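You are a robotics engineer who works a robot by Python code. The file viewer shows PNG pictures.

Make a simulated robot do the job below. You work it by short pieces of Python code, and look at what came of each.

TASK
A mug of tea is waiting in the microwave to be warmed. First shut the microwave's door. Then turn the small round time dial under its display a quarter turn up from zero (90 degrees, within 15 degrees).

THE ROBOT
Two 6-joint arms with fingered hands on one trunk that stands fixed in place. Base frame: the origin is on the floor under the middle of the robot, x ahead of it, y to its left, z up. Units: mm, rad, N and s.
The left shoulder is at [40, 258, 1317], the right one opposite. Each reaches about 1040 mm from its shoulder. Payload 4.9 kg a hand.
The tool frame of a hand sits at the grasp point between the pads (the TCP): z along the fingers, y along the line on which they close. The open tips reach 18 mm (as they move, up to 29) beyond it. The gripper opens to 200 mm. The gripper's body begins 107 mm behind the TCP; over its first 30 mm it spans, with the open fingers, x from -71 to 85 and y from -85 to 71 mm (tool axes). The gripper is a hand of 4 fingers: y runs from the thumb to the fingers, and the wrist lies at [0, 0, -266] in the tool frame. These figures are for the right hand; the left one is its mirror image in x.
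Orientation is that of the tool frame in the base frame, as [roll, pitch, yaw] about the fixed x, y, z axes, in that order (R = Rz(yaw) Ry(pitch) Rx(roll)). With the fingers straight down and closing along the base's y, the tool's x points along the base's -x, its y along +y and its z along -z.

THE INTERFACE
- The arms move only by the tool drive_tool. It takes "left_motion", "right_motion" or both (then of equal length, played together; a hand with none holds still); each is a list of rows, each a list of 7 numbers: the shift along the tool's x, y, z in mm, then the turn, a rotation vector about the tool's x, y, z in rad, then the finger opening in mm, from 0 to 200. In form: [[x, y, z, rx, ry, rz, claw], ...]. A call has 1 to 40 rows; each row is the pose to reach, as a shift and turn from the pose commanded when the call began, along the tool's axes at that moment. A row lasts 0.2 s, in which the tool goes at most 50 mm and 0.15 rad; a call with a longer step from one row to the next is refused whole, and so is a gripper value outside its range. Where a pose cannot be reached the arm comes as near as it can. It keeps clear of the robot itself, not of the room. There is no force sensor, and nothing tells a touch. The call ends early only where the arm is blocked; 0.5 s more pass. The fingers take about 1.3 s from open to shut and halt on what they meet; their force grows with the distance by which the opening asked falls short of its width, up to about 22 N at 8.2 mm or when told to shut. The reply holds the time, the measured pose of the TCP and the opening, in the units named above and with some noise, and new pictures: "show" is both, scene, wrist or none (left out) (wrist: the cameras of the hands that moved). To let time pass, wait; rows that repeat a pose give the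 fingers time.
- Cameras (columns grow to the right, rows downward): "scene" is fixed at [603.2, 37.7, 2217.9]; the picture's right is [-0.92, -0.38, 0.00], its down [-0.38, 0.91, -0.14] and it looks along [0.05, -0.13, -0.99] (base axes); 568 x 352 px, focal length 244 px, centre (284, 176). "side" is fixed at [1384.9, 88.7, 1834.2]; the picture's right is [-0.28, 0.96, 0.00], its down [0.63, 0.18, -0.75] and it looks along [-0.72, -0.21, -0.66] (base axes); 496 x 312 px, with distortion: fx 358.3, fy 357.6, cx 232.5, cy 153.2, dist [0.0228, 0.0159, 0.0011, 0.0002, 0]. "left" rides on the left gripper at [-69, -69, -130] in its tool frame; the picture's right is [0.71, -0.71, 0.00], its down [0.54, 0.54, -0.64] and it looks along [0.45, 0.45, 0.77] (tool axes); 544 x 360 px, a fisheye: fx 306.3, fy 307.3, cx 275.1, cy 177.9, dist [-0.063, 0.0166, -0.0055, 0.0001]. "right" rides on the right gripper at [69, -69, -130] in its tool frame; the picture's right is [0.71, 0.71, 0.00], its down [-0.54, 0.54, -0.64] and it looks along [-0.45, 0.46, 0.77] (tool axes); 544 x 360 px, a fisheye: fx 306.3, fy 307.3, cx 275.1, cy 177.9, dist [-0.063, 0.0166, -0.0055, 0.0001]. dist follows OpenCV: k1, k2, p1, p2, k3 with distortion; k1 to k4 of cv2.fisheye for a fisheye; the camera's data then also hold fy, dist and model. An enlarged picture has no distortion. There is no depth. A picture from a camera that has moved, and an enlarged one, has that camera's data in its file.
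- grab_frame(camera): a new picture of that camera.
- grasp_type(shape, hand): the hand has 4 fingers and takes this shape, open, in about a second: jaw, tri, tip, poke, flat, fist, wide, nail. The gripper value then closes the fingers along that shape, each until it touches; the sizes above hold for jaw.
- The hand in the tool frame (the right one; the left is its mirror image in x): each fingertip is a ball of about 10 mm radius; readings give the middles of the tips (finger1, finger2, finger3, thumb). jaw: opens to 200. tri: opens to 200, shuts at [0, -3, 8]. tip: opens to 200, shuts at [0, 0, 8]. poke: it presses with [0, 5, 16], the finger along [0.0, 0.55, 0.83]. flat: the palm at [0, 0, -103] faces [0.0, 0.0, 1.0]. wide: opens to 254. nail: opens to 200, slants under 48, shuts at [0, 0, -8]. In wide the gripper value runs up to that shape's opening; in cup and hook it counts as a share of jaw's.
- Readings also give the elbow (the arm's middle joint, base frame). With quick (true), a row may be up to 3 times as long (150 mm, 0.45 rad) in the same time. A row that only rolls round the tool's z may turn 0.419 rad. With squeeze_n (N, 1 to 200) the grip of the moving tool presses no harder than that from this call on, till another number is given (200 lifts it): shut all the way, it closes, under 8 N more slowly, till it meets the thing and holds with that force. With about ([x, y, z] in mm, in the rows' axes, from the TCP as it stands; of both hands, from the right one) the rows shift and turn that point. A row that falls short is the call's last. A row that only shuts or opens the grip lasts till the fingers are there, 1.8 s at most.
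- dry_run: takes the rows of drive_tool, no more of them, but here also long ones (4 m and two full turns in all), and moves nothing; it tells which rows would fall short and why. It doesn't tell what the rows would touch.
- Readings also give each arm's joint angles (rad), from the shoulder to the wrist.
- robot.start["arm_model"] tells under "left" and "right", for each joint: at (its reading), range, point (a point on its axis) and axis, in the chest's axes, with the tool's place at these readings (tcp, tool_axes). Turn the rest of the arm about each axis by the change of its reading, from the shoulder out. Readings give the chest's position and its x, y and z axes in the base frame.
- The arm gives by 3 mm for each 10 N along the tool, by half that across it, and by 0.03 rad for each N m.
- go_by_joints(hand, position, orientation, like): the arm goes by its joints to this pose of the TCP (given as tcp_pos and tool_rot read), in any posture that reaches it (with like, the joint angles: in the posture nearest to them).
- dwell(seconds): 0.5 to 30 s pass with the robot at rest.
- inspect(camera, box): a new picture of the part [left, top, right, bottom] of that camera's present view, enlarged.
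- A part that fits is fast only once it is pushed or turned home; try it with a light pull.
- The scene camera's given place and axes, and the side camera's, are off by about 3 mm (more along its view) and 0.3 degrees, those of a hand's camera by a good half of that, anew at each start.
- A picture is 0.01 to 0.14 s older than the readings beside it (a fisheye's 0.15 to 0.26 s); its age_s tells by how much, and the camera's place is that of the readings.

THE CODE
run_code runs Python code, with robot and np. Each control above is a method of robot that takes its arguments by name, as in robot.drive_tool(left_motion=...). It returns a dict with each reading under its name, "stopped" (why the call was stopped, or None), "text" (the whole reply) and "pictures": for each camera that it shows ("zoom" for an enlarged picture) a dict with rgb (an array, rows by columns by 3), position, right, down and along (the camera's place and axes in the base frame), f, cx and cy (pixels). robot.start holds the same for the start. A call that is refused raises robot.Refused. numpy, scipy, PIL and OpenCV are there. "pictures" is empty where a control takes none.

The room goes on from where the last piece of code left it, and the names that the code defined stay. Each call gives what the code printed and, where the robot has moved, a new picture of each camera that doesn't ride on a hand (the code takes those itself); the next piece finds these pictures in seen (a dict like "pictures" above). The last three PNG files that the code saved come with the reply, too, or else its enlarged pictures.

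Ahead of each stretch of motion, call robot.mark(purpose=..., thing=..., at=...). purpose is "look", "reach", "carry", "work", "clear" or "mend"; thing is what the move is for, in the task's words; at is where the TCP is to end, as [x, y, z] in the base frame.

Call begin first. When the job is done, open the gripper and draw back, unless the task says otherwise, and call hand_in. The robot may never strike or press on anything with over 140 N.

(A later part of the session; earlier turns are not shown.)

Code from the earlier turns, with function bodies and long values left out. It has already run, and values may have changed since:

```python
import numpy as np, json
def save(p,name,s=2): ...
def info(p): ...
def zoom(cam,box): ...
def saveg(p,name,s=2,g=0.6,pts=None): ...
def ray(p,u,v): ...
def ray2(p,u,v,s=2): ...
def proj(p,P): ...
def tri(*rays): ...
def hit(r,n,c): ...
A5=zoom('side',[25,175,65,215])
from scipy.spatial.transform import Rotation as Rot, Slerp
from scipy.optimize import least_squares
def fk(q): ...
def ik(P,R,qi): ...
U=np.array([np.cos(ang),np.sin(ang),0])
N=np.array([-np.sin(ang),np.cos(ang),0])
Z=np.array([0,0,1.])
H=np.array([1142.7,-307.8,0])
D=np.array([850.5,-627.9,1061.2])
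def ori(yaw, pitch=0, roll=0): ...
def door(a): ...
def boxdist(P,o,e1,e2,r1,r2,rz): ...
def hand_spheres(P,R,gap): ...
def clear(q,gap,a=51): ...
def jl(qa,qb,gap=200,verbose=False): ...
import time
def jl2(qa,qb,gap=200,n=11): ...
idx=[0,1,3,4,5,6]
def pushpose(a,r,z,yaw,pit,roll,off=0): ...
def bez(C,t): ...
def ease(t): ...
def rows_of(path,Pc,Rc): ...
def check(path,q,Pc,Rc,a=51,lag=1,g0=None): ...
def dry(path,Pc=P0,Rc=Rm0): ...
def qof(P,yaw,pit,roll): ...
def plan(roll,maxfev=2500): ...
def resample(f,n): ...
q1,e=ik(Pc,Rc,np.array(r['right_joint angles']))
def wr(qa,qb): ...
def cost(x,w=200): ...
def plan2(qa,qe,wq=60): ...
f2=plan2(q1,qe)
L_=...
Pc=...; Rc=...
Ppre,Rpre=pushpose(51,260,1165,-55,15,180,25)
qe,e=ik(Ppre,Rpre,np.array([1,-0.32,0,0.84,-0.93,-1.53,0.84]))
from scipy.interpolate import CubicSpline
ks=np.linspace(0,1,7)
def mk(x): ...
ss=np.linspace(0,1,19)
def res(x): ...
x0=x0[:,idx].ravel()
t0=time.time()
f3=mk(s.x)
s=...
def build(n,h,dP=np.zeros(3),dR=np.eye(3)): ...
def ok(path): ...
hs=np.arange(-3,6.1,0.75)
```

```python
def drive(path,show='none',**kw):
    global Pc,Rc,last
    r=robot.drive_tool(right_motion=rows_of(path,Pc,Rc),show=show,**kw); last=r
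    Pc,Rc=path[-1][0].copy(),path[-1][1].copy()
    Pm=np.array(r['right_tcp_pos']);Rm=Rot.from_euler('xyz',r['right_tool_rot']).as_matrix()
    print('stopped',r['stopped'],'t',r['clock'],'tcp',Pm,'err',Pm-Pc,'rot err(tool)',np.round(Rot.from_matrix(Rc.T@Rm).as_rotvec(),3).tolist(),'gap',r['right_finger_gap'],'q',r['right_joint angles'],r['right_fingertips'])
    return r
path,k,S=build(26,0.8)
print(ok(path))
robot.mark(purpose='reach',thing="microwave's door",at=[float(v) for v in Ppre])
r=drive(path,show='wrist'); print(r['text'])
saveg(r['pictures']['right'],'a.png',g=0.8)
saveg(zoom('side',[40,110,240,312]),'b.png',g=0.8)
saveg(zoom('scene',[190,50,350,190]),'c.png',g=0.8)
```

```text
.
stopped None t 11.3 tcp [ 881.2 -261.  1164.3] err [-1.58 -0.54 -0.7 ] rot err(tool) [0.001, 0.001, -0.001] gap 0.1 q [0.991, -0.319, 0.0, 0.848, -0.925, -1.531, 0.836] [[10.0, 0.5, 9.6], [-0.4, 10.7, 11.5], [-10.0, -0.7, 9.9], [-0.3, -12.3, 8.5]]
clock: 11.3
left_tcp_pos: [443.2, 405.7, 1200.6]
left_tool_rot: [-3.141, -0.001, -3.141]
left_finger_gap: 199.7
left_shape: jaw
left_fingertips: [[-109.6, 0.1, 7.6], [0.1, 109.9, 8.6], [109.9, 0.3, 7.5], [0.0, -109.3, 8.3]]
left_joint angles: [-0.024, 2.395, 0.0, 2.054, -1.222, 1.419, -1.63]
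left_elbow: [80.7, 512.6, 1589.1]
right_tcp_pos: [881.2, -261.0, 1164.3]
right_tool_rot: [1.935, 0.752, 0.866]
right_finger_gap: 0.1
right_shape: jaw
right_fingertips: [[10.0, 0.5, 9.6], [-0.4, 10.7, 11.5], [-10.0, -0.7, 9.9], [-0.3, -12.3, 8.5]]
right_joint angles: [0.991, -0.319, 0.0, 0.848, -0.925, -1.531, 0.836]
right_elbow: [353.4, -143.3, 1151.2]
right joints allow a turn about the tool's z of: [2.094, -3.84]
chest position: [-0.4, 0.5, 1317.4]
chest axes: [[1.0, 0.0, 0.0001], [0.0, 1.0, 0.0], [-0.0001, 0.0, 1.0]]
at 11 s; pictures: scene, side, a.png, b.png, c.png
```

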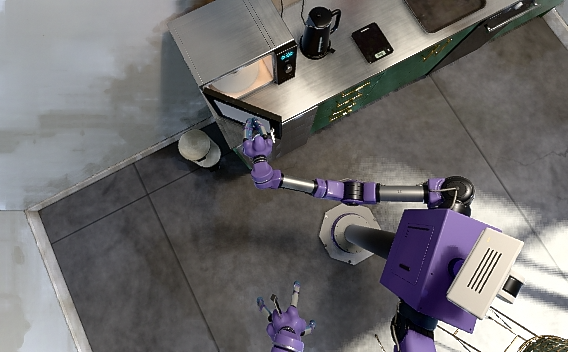

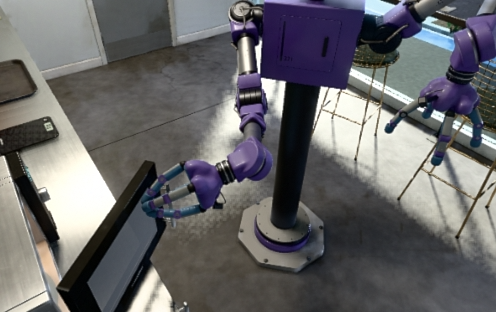

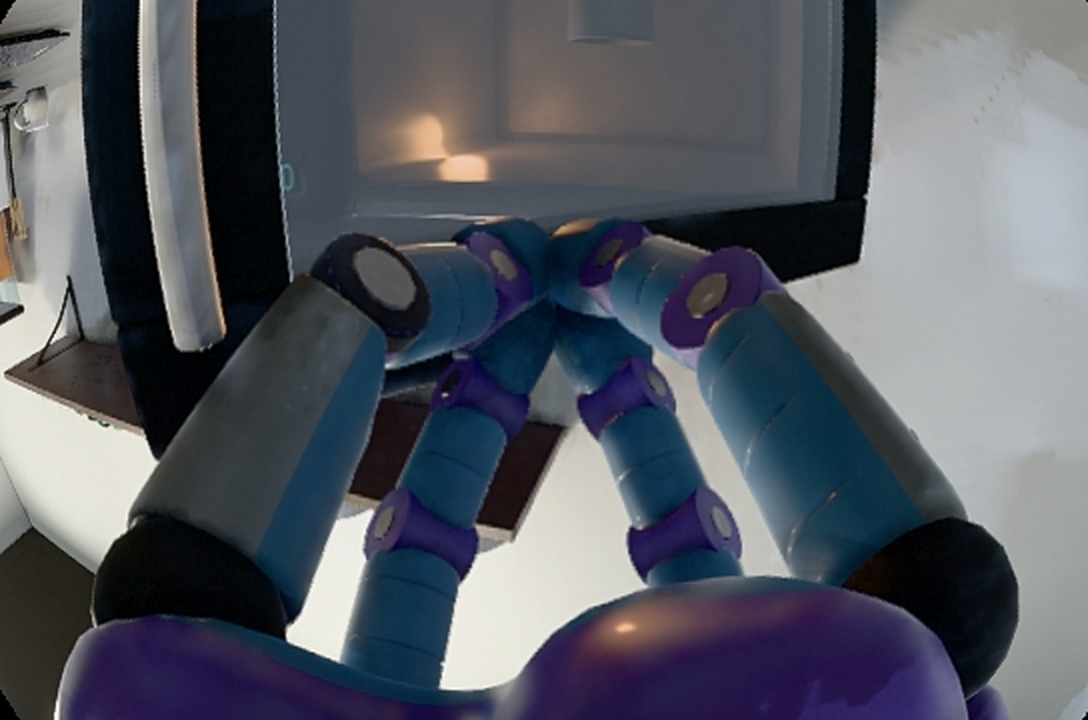

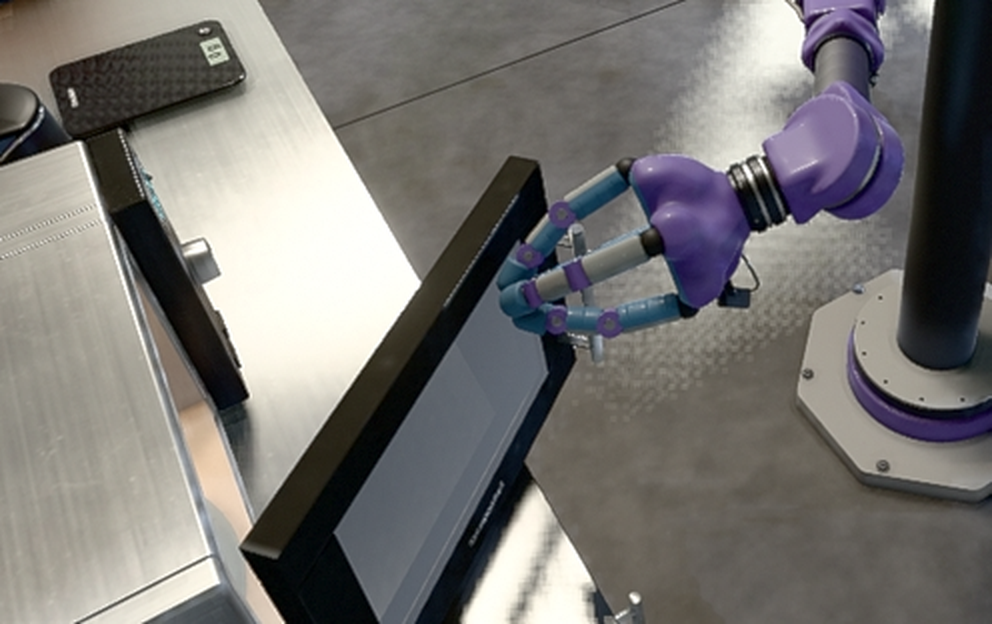

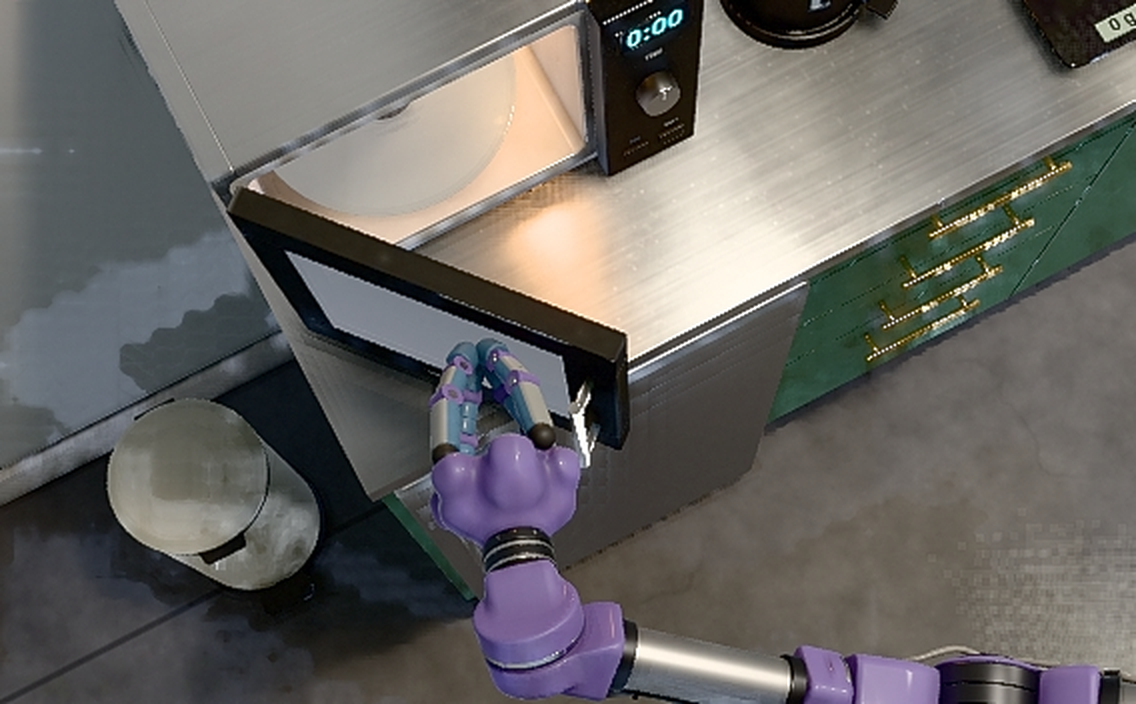

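```python
path=[];aa=[]
for off in (16,6):
    path.append((*pushpose(51,260,1165,-55,15,180,off),0));aa.append(51)
A_=[50,47,43,38.5,33.5,28.5,23.5,18.5,14,10,6.8,4.2,2.3,1,0]
for a in A_:
    t=1-a/51
    path.append((*pushpose(a,260+15*t,1165,-55+15.9*t,15-8*t,180,0),0));aa.append(a)
check(path,np.array(last['right_joint angles']),Pc,Rc,a=aa)
o=ok(path);print(o)
if o=='.':
    robot.mark(purpose='work',thing="microwave's door",at=[float(v) for v in path[-1][0]])
    r=drive(path,show='wrist')
    saveg(r['pictures']['right'],'a.png',g=0.8)
    B1=zoom('side',[0,150,130,312]);saveg(B1,'b.png',g=0.7)
    B2=zoom('scene',[195,30,315,120]);saveg(B2,'c.png',g=0.7)
```

```text
0 [ 882.77 -269.46 1165.  ] 0 step 9.0 0.0 [ 0.99 -0.31  0.    0.86 -0.92 -1.52  0.82] 0.0 {'door': 16, 'handle': 23}
1 [ 882.75 -279.46 1165.  ] 0 step 10.0 0.0 [ 0.98 -0.29  0.    0.88 -0.91 -1.51  0.81] 0.0 {'door': 6, 'handle': 16}
2 [ 882.09 -290.02 1165.  ] 0 step 10.6 0.006 [ 0.96 -0.28  0.    0.91 -0.9  -1.49  0.78] 0.0 {'door': 0, 'handle': 11}
3 [ 880.64 -303.8  1165.  ] 0 step 13.9 0.018 [ 0.93 -0.26  0.    0.97 -0.9  -1.46  0.73] 0.0 {'door': 0, 'handle': 14}
4 [ 879.85 -322.35 1165.  ] 0 step 18.6 0.024 [ 0.89 -0.23  0.    1.03 -0.88 -1.41  0.67] 0.0 {'door': 0, 'handle': 16}
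5 [ 880.55 -343.37 1165.  ] 0 step 21.0 0.027 [ 0.87 -0.2   0.    1.09 -0.86 -1.36  0.61] 0.0 {'door': 0, 'handle': 19}
6 [ 883.3  -366.72 1165.  ] 0 step 23.5 0.03 [ 0.84 -0.16  0.    1.12 -0.83 -1.3   0.56] 0.0 {'door': 0, 'handle': 22}
7 [ 888.17 -389.91 1165.  ] 0 step 23.7 0.03 [ 0.83 -0.11  0.    1.14 -0.79 -1.24  0.52] 0.0 {'door': 0, 'handle': 25}
8 [ 895.12 -412.73 1165.  ] 0 step 23.9 0.03 [ 0.83 -0.06  0.    1.14 -0.76 -1.18  0.48] 0.0 {'door': 0, 'handle': 27}
9 [ 904.16 -434.99 1165.  ] 0 step 24.0 0.03 [ 0.83 -0.01  0.    1.13 -0.73 -1.12  0.45] 0.0 {'door': 0, 'handle': 30}
10 [ 914.02 -454.38 1165.  ] 0 step 21.8 0.027 [ 0.85  0.03  0.    1.1  -0.72 -1.06  0.43] 0.0 {'door': 0, 'handle': 31}
11 [ 924.13 -471.   1165.  ] 0 step 19.5 0.024 [ 0.86  0.06  0.    1.05 -0.71 -1.    0.42] 0.0 {'door': 0, 'handle': 32, 'mw': 73}
12 [ 933.11 -483.81 1165.  ] 0 step 15.6 0.019 [ 0.88  0.09  0.    1.01 -0.71 -0.94  0.42] 0.0 {'door': 0, 'handle': 33, 'mw': 58}
13 [ 940.96 -493.86 1165.  ] 0 step 12.8 0.016 [ 0.9   0.1   0.    0.97 -0.72 -0.9   0.42] 0.0 {'door': 0, 'handle': 34, 'mw': 46}
14 [ 947.01 -500.99 1165.  ] 0 step 9.3 0.012 [ 0.92  0.12  0.    0.93 -0.73 -0.86  0.42] 0.0 {'door': 0, 'handle': 35, 'mw': 37, 'panel': 89}
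15 [ 951.3  -505.75 1165.  ] 0 step 6.4 0.008 [ 0.93  0.13  0.    0.91 -0.74 -0.84  0.42] 0.0 {'door': 0, 'handle': 35, 'mw': 30, 'panel': 86}
16 [ 954.67 -509.35 1165.  ] 0 step 4.9 0.006 [ 0.94  0.13  0.    0.88 -0.74 -0.82  0.42] 0.0 {'door': 0, 'handle': 36, 'mw': 25, 'panel': 83}
.
stopped None t 15.2 tcp [ 948.8 -500.8 1164.8] err [-5.87  8.55 -0.2 ] rot err(tool) [-0.006, -0.0, 0.002] gap 0.1 q [0.918, 0.122, 0.0, 0.927, -0.735, -0.836, 0.415] [[8.3, -1.6, 9.3], [0.2, 7.9, 8.8], [-8.1, -2.4, 8.8], [-0.3, -12.3, 8.5]]
at 15 s; pictures: scene, side, a.png, b.png, c.png
```

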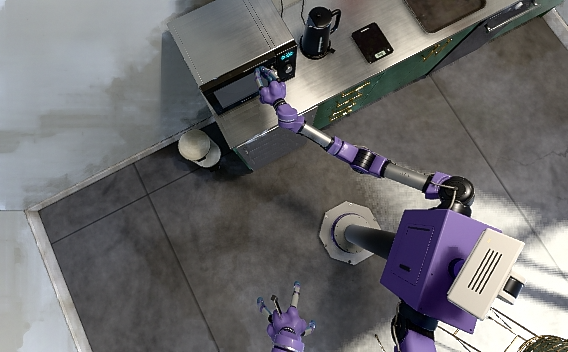

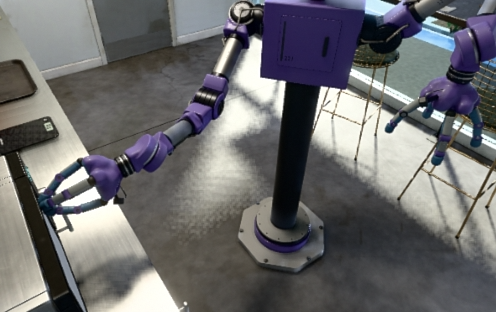

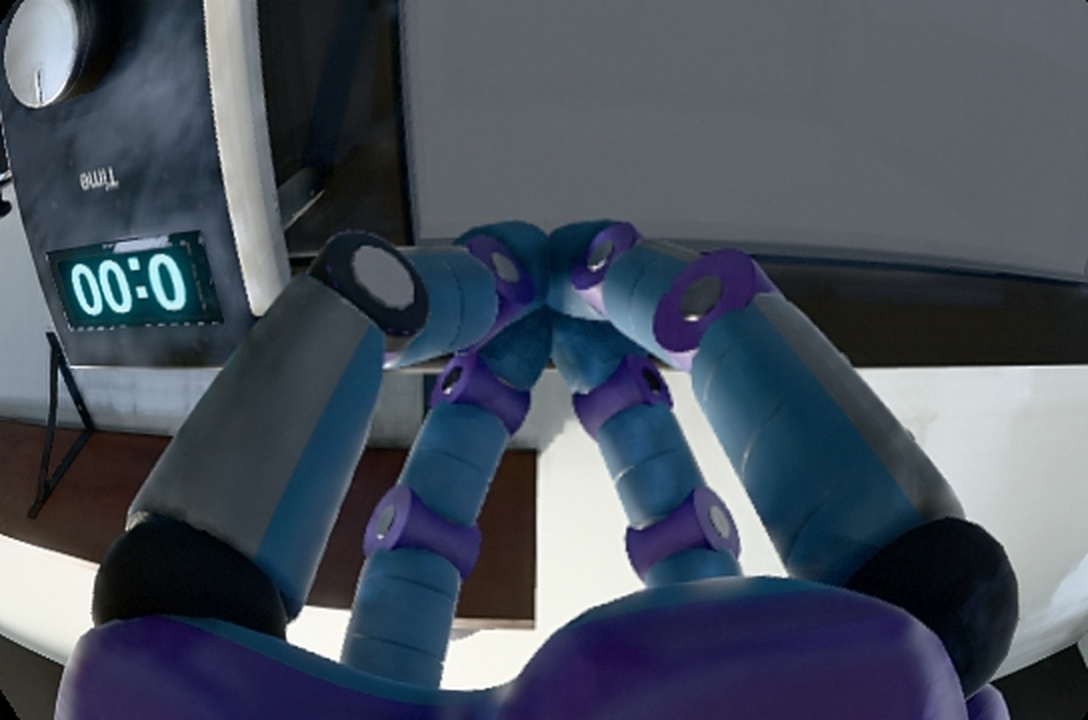

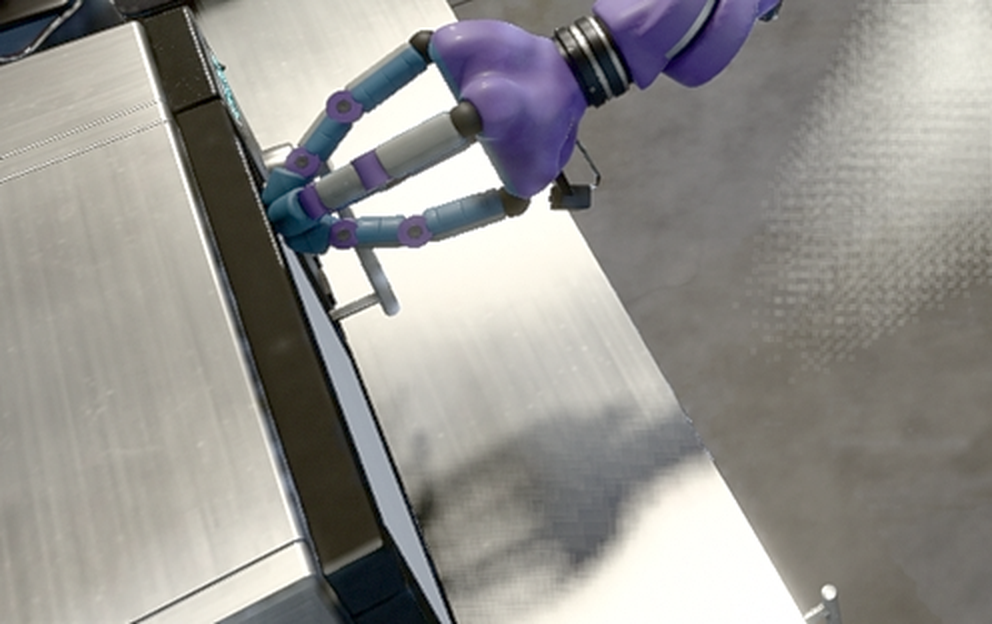

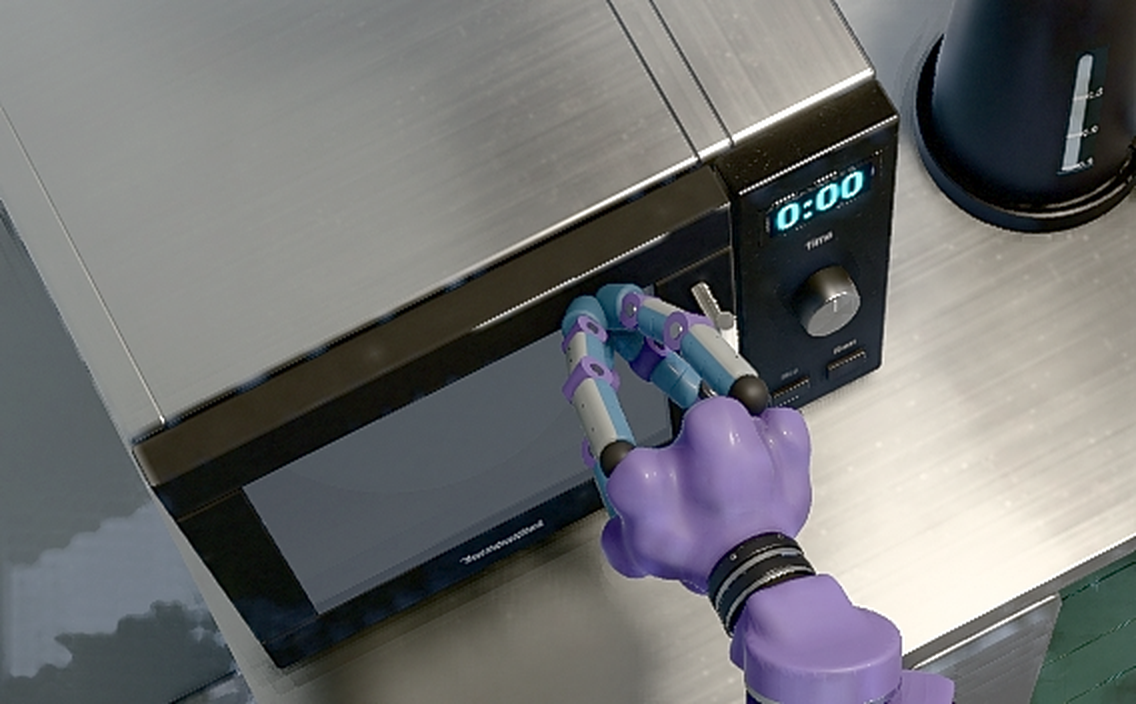

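```python
Hc1=robot.grab_frame(camera='right')['pictures']['right']
C1=zoom('right',[0,0,120,180]);saveg(C1,'a.png',g=0.8,pts=[D]);info(C1)
C2=zoom('side',[0,150,70,215]);saveg(C2,'b.png',g=0.7)
C3=zoom('scene',[260,42,306,88]);saveg(C3,'c.png',g=0.7,pts=[D])
```

```text
{'position': array([ 839.6, -412.8, 1083.4]), 'right': array([0.63, 0.78, 0.  ]), 'down': array([-0.43,  0.34,  0.84]), 'along': array([ 0.65, -0.53,  0.55]), 'f': np.float64(252.4), 'cx': np.float64(541.2), 'cy': np.float64(541.2), 'age_s': np.float64(0.208)}
at 15 s; pictures: a.png, b.png, c.png
```

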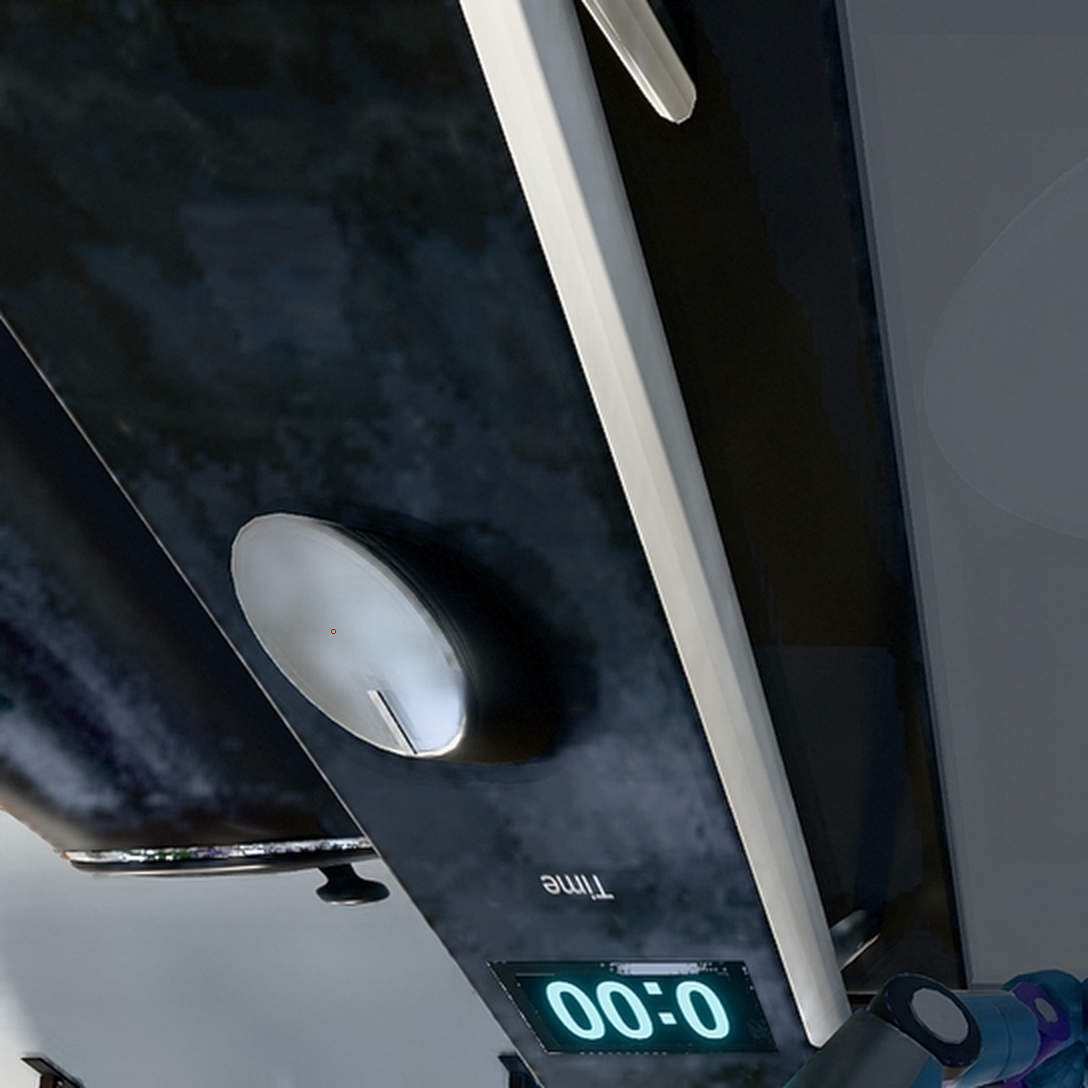

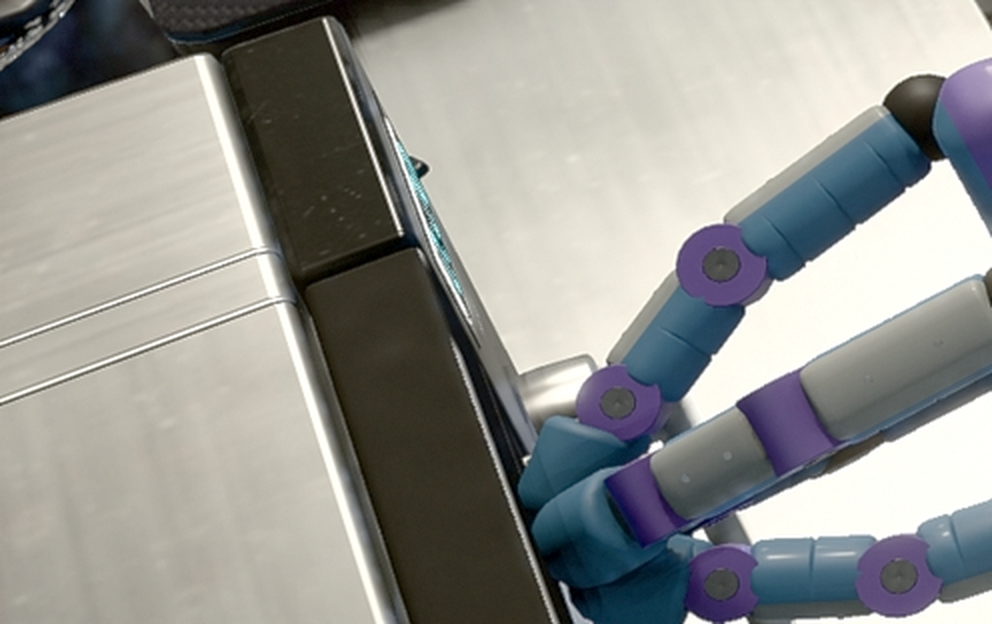

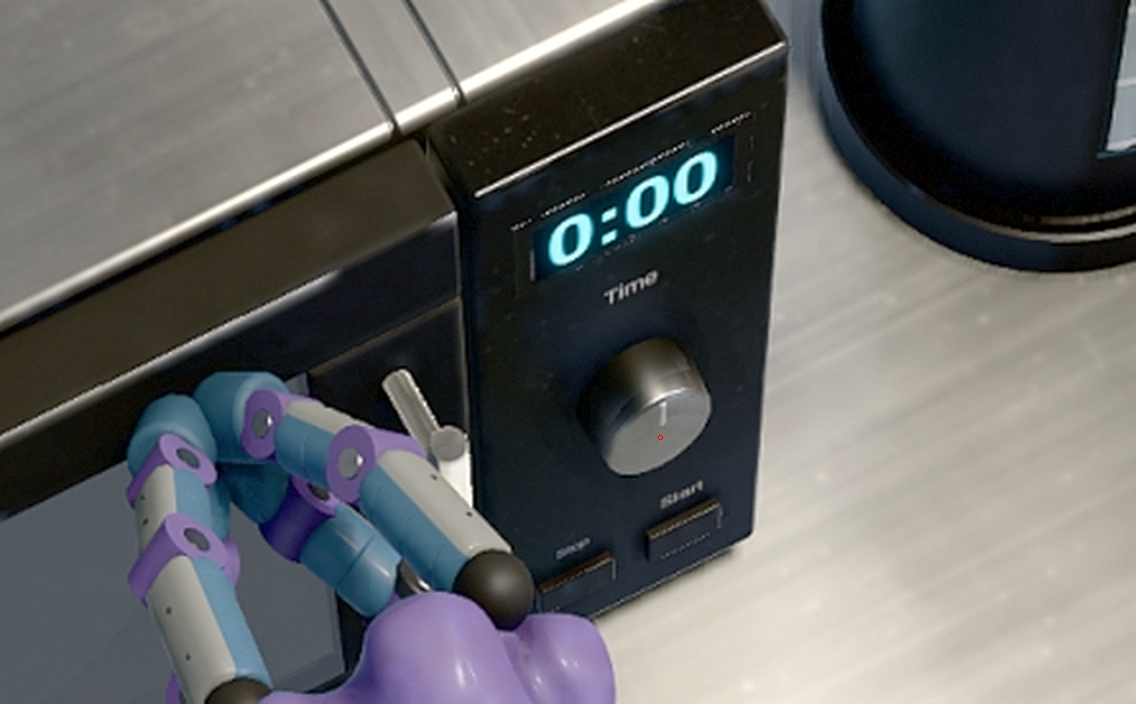

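```python
for nm,a,b,c in [('mark in',(375,691),(663,423),(533,252)),('mark out',(415,754),(663,402),(515,211)),('centre',(343,640),(660,432),(541,280)),('colon low',(657,990),(609,237),None),('colon up',(667,1018),(608,219),None),('Time',(577,886),(631,288),None)]:
    P,e=tri(ray2(C1,*a),ray2(C3,*b));print(nm,P,e,'n',round(P@N,1),'u',round(P@U,1))
    if c:
        P,e=tri(ray2(C1,*a),ray2(A5,*c));print('   side+hand',P,e,'n',round(P@N,1),'u',round(P@U,1))
        P,e=tri(ray2(C3,*b),ray2(A5,*c));print('   side+scene',P,e,'n',round(P@N,1),'u',round(P@U,1))
Pm=np.array(last['right_tcp_pos']);Rm=Rot.from_euler('xyz',last['right_tool_rot']).as_matrix()
T=np.array(last['right_fingertips'])@Rm.T+Pm;print(T,T@N)
saveg(C2,'a.png',g=0.7,pts=list(T)+[Pm+Rm[:,2]*k for k in (0,18,29)])
saveg(C3,'b.png',g=0.7,pts=list(T)+[Pm+Rm[:,2]*k for k in (0,18,29)])
```

```text
mark in [ 850.42 -627.25 1071.19] [0.8, 0.8] n -1055.6 u 49.6
   side+hand [ 851.25 -621.9  1071.38] [0.4, 0.4] n -1052.8 u 54.2
   side+scene [ 849.47 -626.89 1068.26] [1.8, 1.8] n -1054.6 u 49.2
mark out [ 850.66 -627.19 1083.11] [0.8, 0.8] n -1055.7 u 49.8
   side+hand [ 851.48 -621.   1082.96] [0.5, 0.5] n -1052.4 u 55.1
   side+scene [ 849.63 -626.64 1079.76] [2.2, 2.2] n -1054.6 u 49.5
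centre [ 851.18 -628.9  1062.46] [0.0, 0.0] n -1057.2 u 48.8
   side+hand [ 851.09 -623.71 1062.8 ] [0.3, 0.3] n -1053.8 u 52.7
   side+scene [ 850.51 -627.14 1061.69] [2.0, 2.0] n -1055.6 u 49.7
colon low [ 872.9  -631.37 1151.75] [1.6, 1.6] n -1075.6 u 60.5
colon up [ 872.32 -630.52 1161.87] [1.0, 1.0] n -1074.6 u 60.8
Time [ 867.91 -639.28 1117.57] [1.2, 1.2] n -1076.7 u 51.3
[[ 958.34 -502.38 1156.77]
 [ 959.69 -502.23 1169.19]
 [ 951.31 -512.37 1167.75]
 [ 949.02 -512.39 1155.35]] [-1060.55 -1061.51 -1061.4  -1059.64]
at 15 s; pictures: a.png, b.png
```

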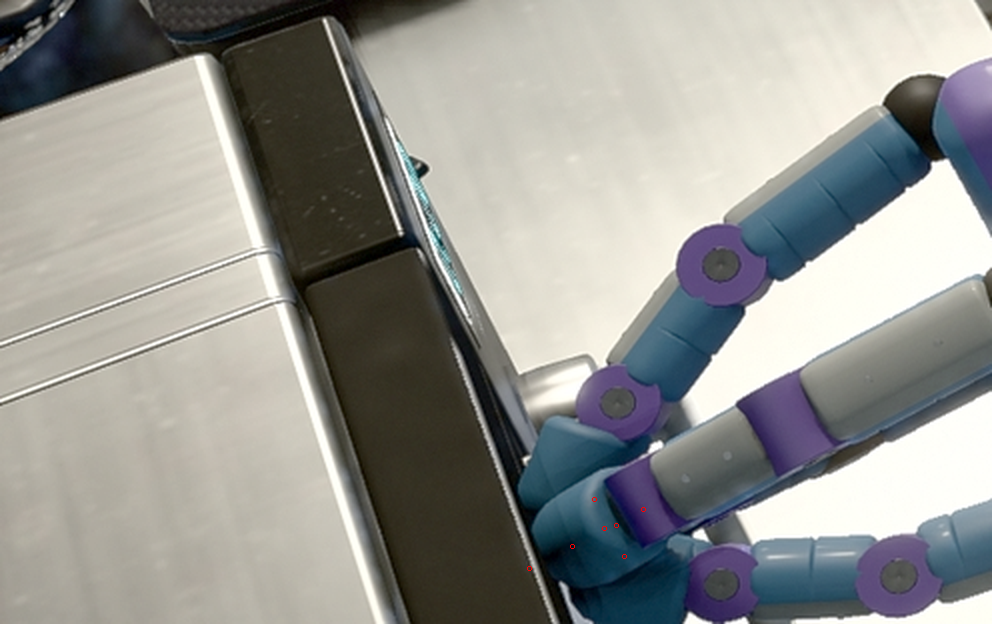

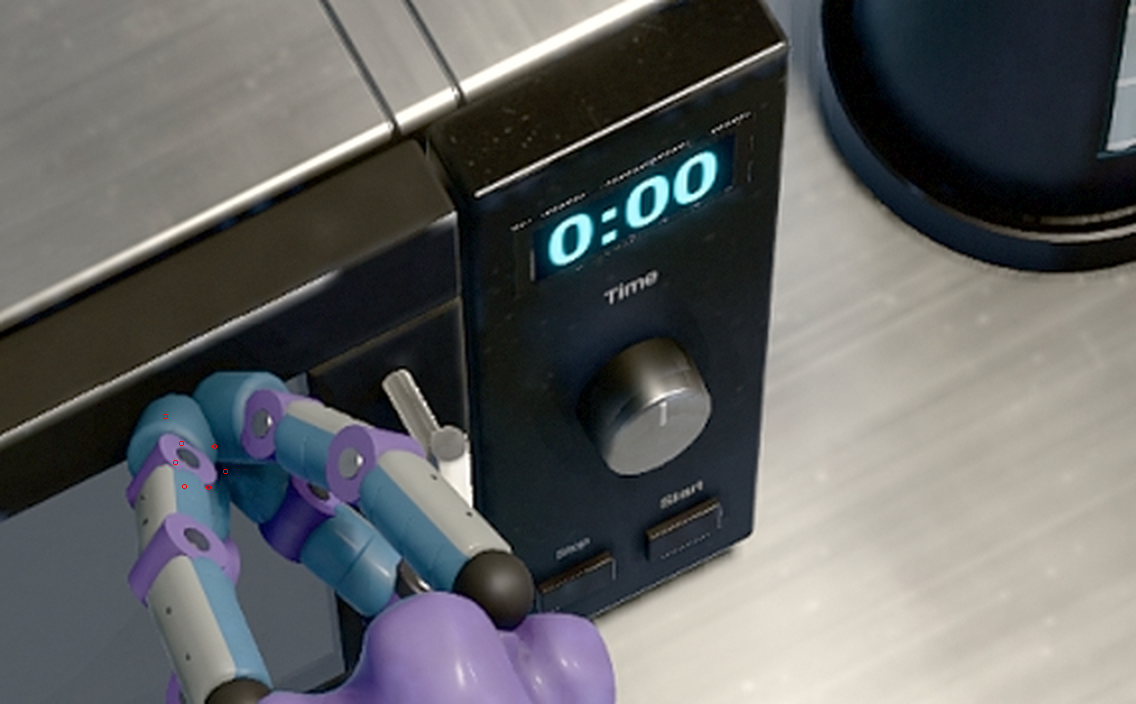

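```python
P,e=tri(ray2(C1,343,640),ray2(C3,660-14,432+31));print(P,e,P@N,P@U)
print('hand ray on plane',[ (k,hit(ray2(C1,343,640),N,k),round(hit(ray2(C1,343,640),N,k)@U,1)) for k in (-1047,-1050,-1053)])
H=H+N*9
D1=hit(ray2(C1,343,640),N,-1049.5);print(D1)
Pg0=D1+N*45;Rg=ori(-39.1,0,180)
Ps=Pc.copy();n=12;path=[]
for i in range(1,n+1):
    t=ease(i/n)
    P=bez([Ps,Ps+N*125+Z*5,Pg0+N*65+Z*55+U*25,Pg0],t)
    path.append((P,ori(-39.1,7*(1-t),180),float(np.clip((i-2)*11,0,66))))
check(path,np.array(last['right_joint angles']),Pc,Rc,a=0,lag=0)
o=ok(path);print(o)
```

```text
[ 850.74 -616.09 1063.75] [0.3, 0.3] -1048.7656254126587 58.42195051690874
hand ray on plane [(-1047, array([ 850.36, -613.75, 1063.93]), np.float64(60.0)), (-1050, array([ 850.6 , -618.22, 1063.5 ]), np.float64(56.7)), (-1053, array([ 850.84, -622.68, 1063.06]), np.float64(53.4))]
[ 850.56 -617.47 1063.57]
0 [ 941.67 -499.74 1165.34] 0 step 16.2 0.006 [ 0.89  0.12  0.    0.98 -0.71 -0.86  0.4 ] 0.0 {'door': 7, 'handle': 37, 'mw': 33, 'panel': 85}
1 [ 923.21 -489.34 1164.65] 0 step 21.2 0.008 [ 0.82  0.11  0.    1.1  -0.68 -0.9   0.37] 0.0 {'door': 28, 'handle': 41, 'mw': 54}
2 [ 901.24 -481.9  1161.94] 11 step 23.4 0.01 [ 0.75  0.11  0.    1.21 -0.66 -0.93  0.35] 0.0 {'door': 49, 'handle': 37, 'mw': 75}
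3 [ 877.88 -480.17 1156.48] 22 step 24.0 0.012 [ 0.67  0.11  0.    1.32 -0.64 -0.95  0.33] 0.0 {'door': 68, 'handle': 35}
4 [ 855.37 -485.34 1148.02] 33 step 24.6 0.013 [ 0.6   0.13  0.    1.41 -0.62 -0.95  0.33] 0.0 {'door': 82, 'handle': 40}
5 [ 835.78 -497.01 1136.78] 44 step 25.4 0.013 [ 0.53  0.16  0.    1.47 -0.61 -0.95  0.35] 0.0 {'handle': 46}
6 [ 820.76 -513.53 1123.47] 55 step 26.0 0.013 [ 0.48  0.2   0.    1.5  -0.61 -0.93  0.38] 0.0 {'handle': 47}
7 [ 811.28 -532.47 1109.07] 66 step 25.6 0.013 [ 0.44  0.25  0.    1.5  -0.62 -0.89  0.43] 0.0 {'door': 87, 'handle': 42, 'panel': 87}
8 [ 807.37 -551.29 1094.75] 66 step 24.0 0.012 [ 0.42  0.29  0.    1.48 -0.64 -0.85  0.48] 0.0 {'door': 78, 'handle': 36, 'panel': 78, 'counter': 73}
9 [ 808.08 -567.86 1081.7 ] 66 step 21.1 0.01 [ 0.41  0.31  0.    1.44 -0.68 -0.81  0.53] 0.0 {'door': 68, 'handle': 32, 'panel': 68, 'counter': 56}
10 [ 811.62 -580.7  1070.99] 66 step 17.1 0.008 [ 0.42  0.33  0.    1.39 -0.73 -0.77  0.58] 0.0 {'door': 59, 'handle': 31, 'mw': 83, 'panel': 57, 'counter': 42}
11 [ 815.64 -589.09 1063.57] 66 step 11.9 0.006 [ 0.43  0.34  0.    1.34 -0.77 -0.74  0.62] 0.0 {'door': 52, 'handle': 30, 'mw': 75, 'panel': 49, 'counter': 33}
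.
at 15 s; pictures: scene, side
```

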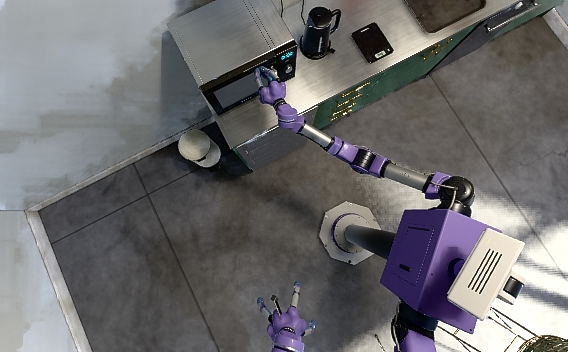

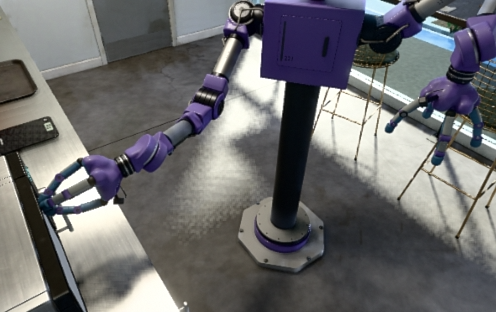

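```python
robot.mark(purpose='reach',thing='time dial',at=[float(v) for v in Pg0])
r=drive(path,show='wrist')
Hc2=robot.grab_frame(camera='right')['pictures']['right']
saveg(Hc2,'a.png',g=0.8,pts=[D1])
u,v=proj(Hc2,D1);print(u,v)
C4=zoom('right',[int(u-60),int(v-60),int(u+60),int(v+60)]);saveg(C4,'b.png',g=0.8,pts=[D1])
saveg(zoom('side',[0,150,130,312]),'c.png',g=0.7)
```

```text
stopped None t 18.1 tcp [ 816.4 -588.6 1064. ] err [0.76 0.49 0.43] rot err(tool) [0.0, 0.006, -0.002] gap 65.4 q [0.429, 0.337, 0.0, 1.346, -0.756, -0.742, 0.6] [[42.1, 0.0, 7.6], [0.2, 43.4, 8.2], [-42.8, -0.5, 8.1], [0.0, -42.7, 8.0]]
272.05015871380164 119.92760910127342
at 18 s; pictures: scene, side, a.png, b.png, c.png
```

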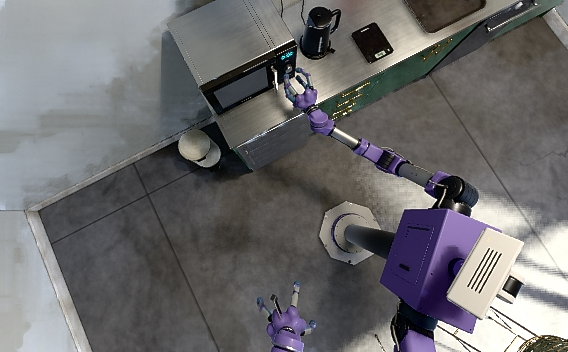

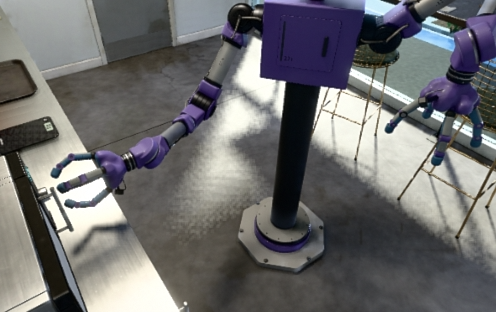

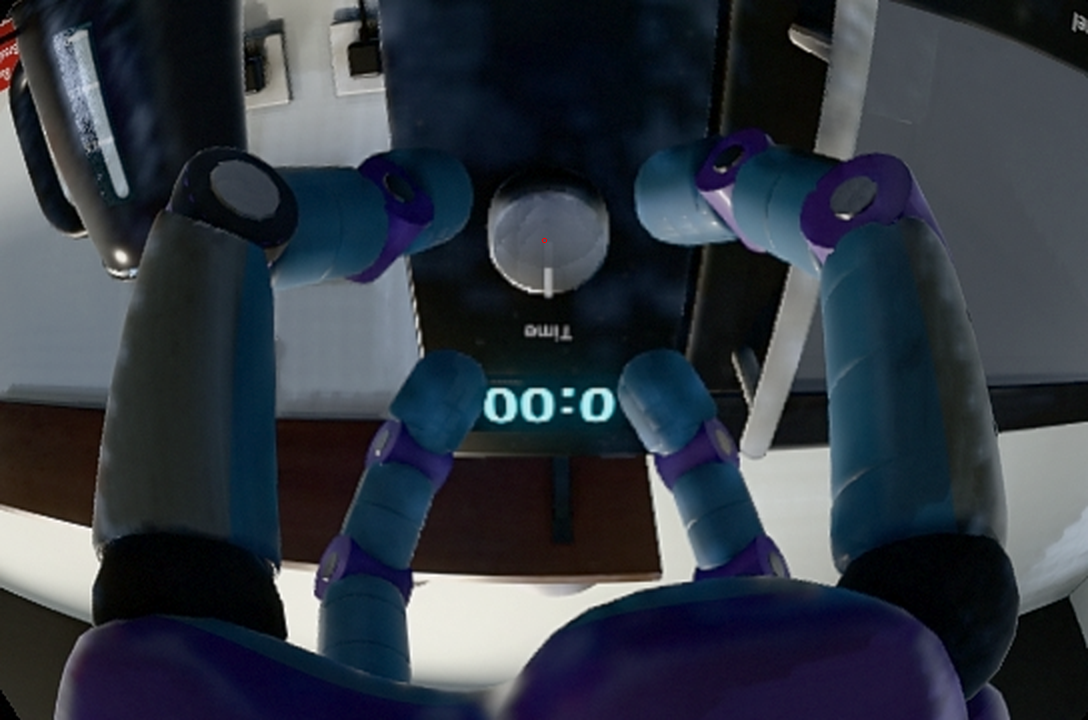

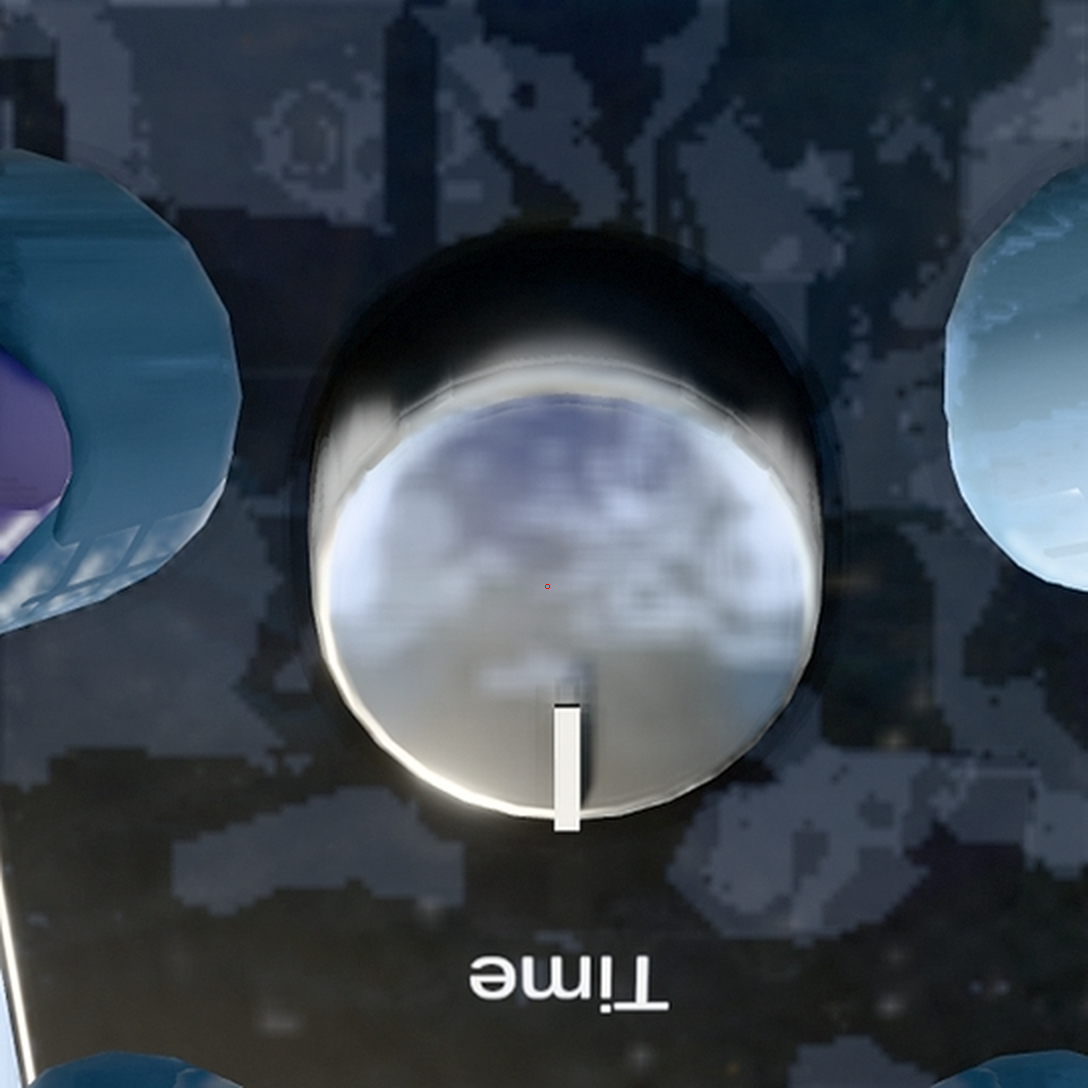

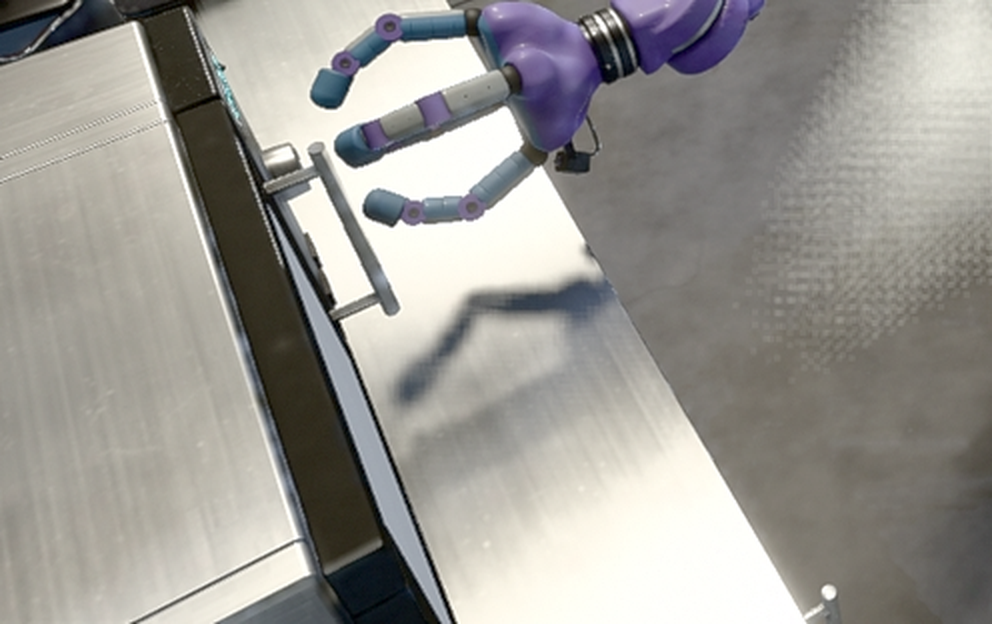

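```python
for nm,a,b in [('mark in',(375,691),(567,707)),('mark out',(415,754),(567,831)),('centre',(343,640),(567,605)),('Time',(577,886),(569,983))]:
    P,e=tri(ray2(C1,*a),ray2(C4,*b));print(nm,P,e,'n',round(P@N,1),'u',round(P@U,1))
for nm,a,b in [('colon low',(657,990),(567,398)),('colon up',(667,1018),(567,410))]:
    P,e=tri(ray2(C1,*a),ray2(Hc2,*b));print(nm,P,e,'n',round(P@N,1),'u',round(P@U,1))
rim=[(320,600),(815,590),(567,385),(567,819),(400,435),(735,435),(400,765),(735,765)]
for k in (-1047,-1049,-1051):
    Q=np.array([hit(ray2(C4,*p),N,k) for p in rim]);xy=np.c_[Q@U,Q[:,2]]
    s=np.linalg.lstsq(np.c_[2*xy,np.ones(len(xy))],(xy**2).sum(1),rcond=None)[0];print(k,s[:2],np.sqrt(s[2]+s[0]**2+s[1]**2))
print(Pc@U,Pc@N,np.array(last['right_tcp_pos'])@U)
# hand camera check against fingertips
Pm=np.array(last['right_tcp_pos']);Rm=Rot.from_euler('xyz',last['right_tool_rot']).as_matrix()
T=np.array(last['right_fingertips'])@Rm.T+Pm
print([np.array(proj(Hc2,t))*2+0.5 for t in T])
saveg(Hc2,'a.png',g=0.8,pts=list(T))
```

```text
mark in [ 850.14 -614.81 1072.49] [0.6, 0.6] n -1047.5 u 59.0
mark out [ 850.16 -614.66 1083.9 ] [0.9, 0.9] n -1047.4 u 59.2
centre [ 850.28 -615.15 1063.98] [0.2, 0.2] n -1047.8 u 58.9
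Time [ 867.24 -628.33 1116.59] [0.7, 0.7] n -1069.3 u 59.3
colon low [ 871.73 -621.62 1150.2 ] [1.7, 1.7] n -1068.5 u 67.4
colon up [ 871.65 -621.94 1159.32] [0.5, 0.5] n -1068.7 u 67.1
-1047 [  58.8  1064.57] 18.990345864146224
-1049 [  58.81 1065.7 ] 19.208717947129415
-1051 [  58.81 1066.83] 19.427090030117096
57.24188126000996 -1004.5 58.102813987533125
[array([663.95, 212.01]), array([646.03, 385.87]), array([449.48, 384.32]), array([428.88, 209.87])]
at 18 s; pictures: a.png
```

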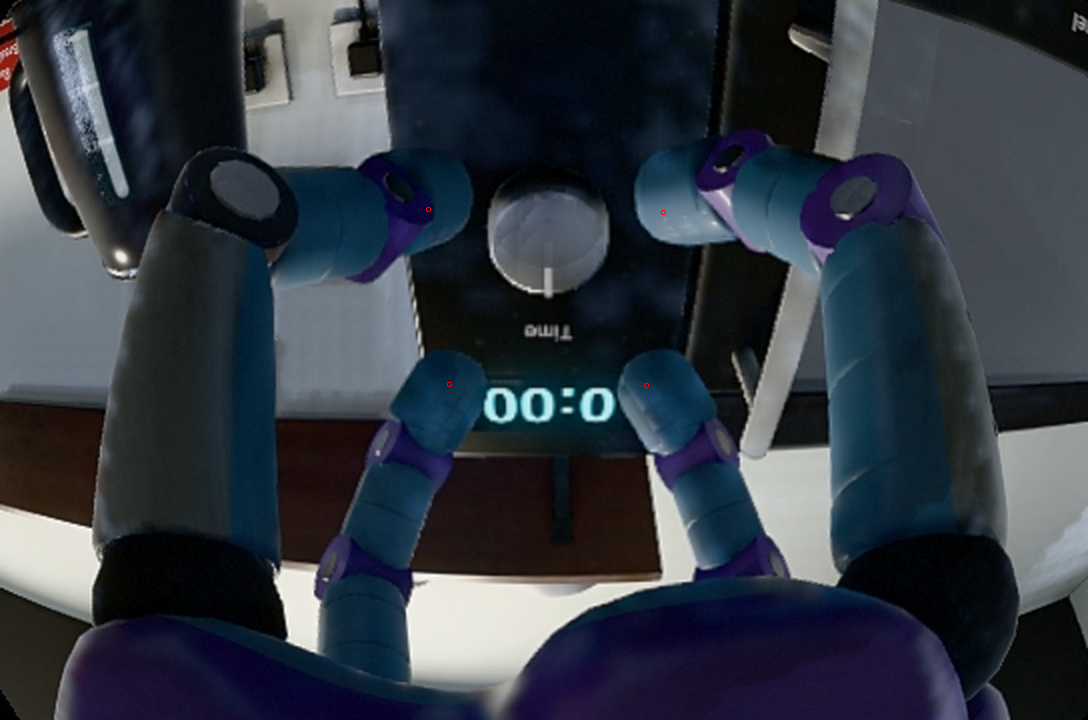

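```python
Pg=U*57.5+N*(-1049.3)+Z*1064.2;print(Pg)
Ps=Pc.copy()
path=[(Ps+(Pg-Ps)*t,Rg,g) for t,g in [(0.25,66),(0.55,62),(0.8,58),(0.95,55),(1,55),(1,0)]]
robot.mark(purpose='reach',thing='time dial',at=[float(v) for v in Pg])
r=drive(path,show='wrist',squeeze_n=12)
Hc3=robot.grab_frame(camera='right')['pictures']['right'];saveg(Hc3,'a.png',g=0.8)
saveg(zoom('side',[15,165,85,235]),'b.png',g=0.7)
saveg(zoom('scene',[260,42,316,98]),'c.png',g=0.7)
```

```text
[ 850.57 -617.15 1064.2 ]
stopped None t 20.9 tcp [ 850.2 -617.7 1063.5] err [-0.37 -0.55 -0.7 ] rot err(tool) [0.002, 0.004, 0.0] gap 33.0 q [0.55, 0.347, 0.0, 1.154, -0.848, -0.651, 0.653] [[25.7, 0.2, 7.8], [0.0, 28.1, 8.2], [-28.9, 0.2, 10.0], [-0.5, -25.5, 7.2]]
at 21 s; pictures: scene, side, a.png, b.png, c.png
```

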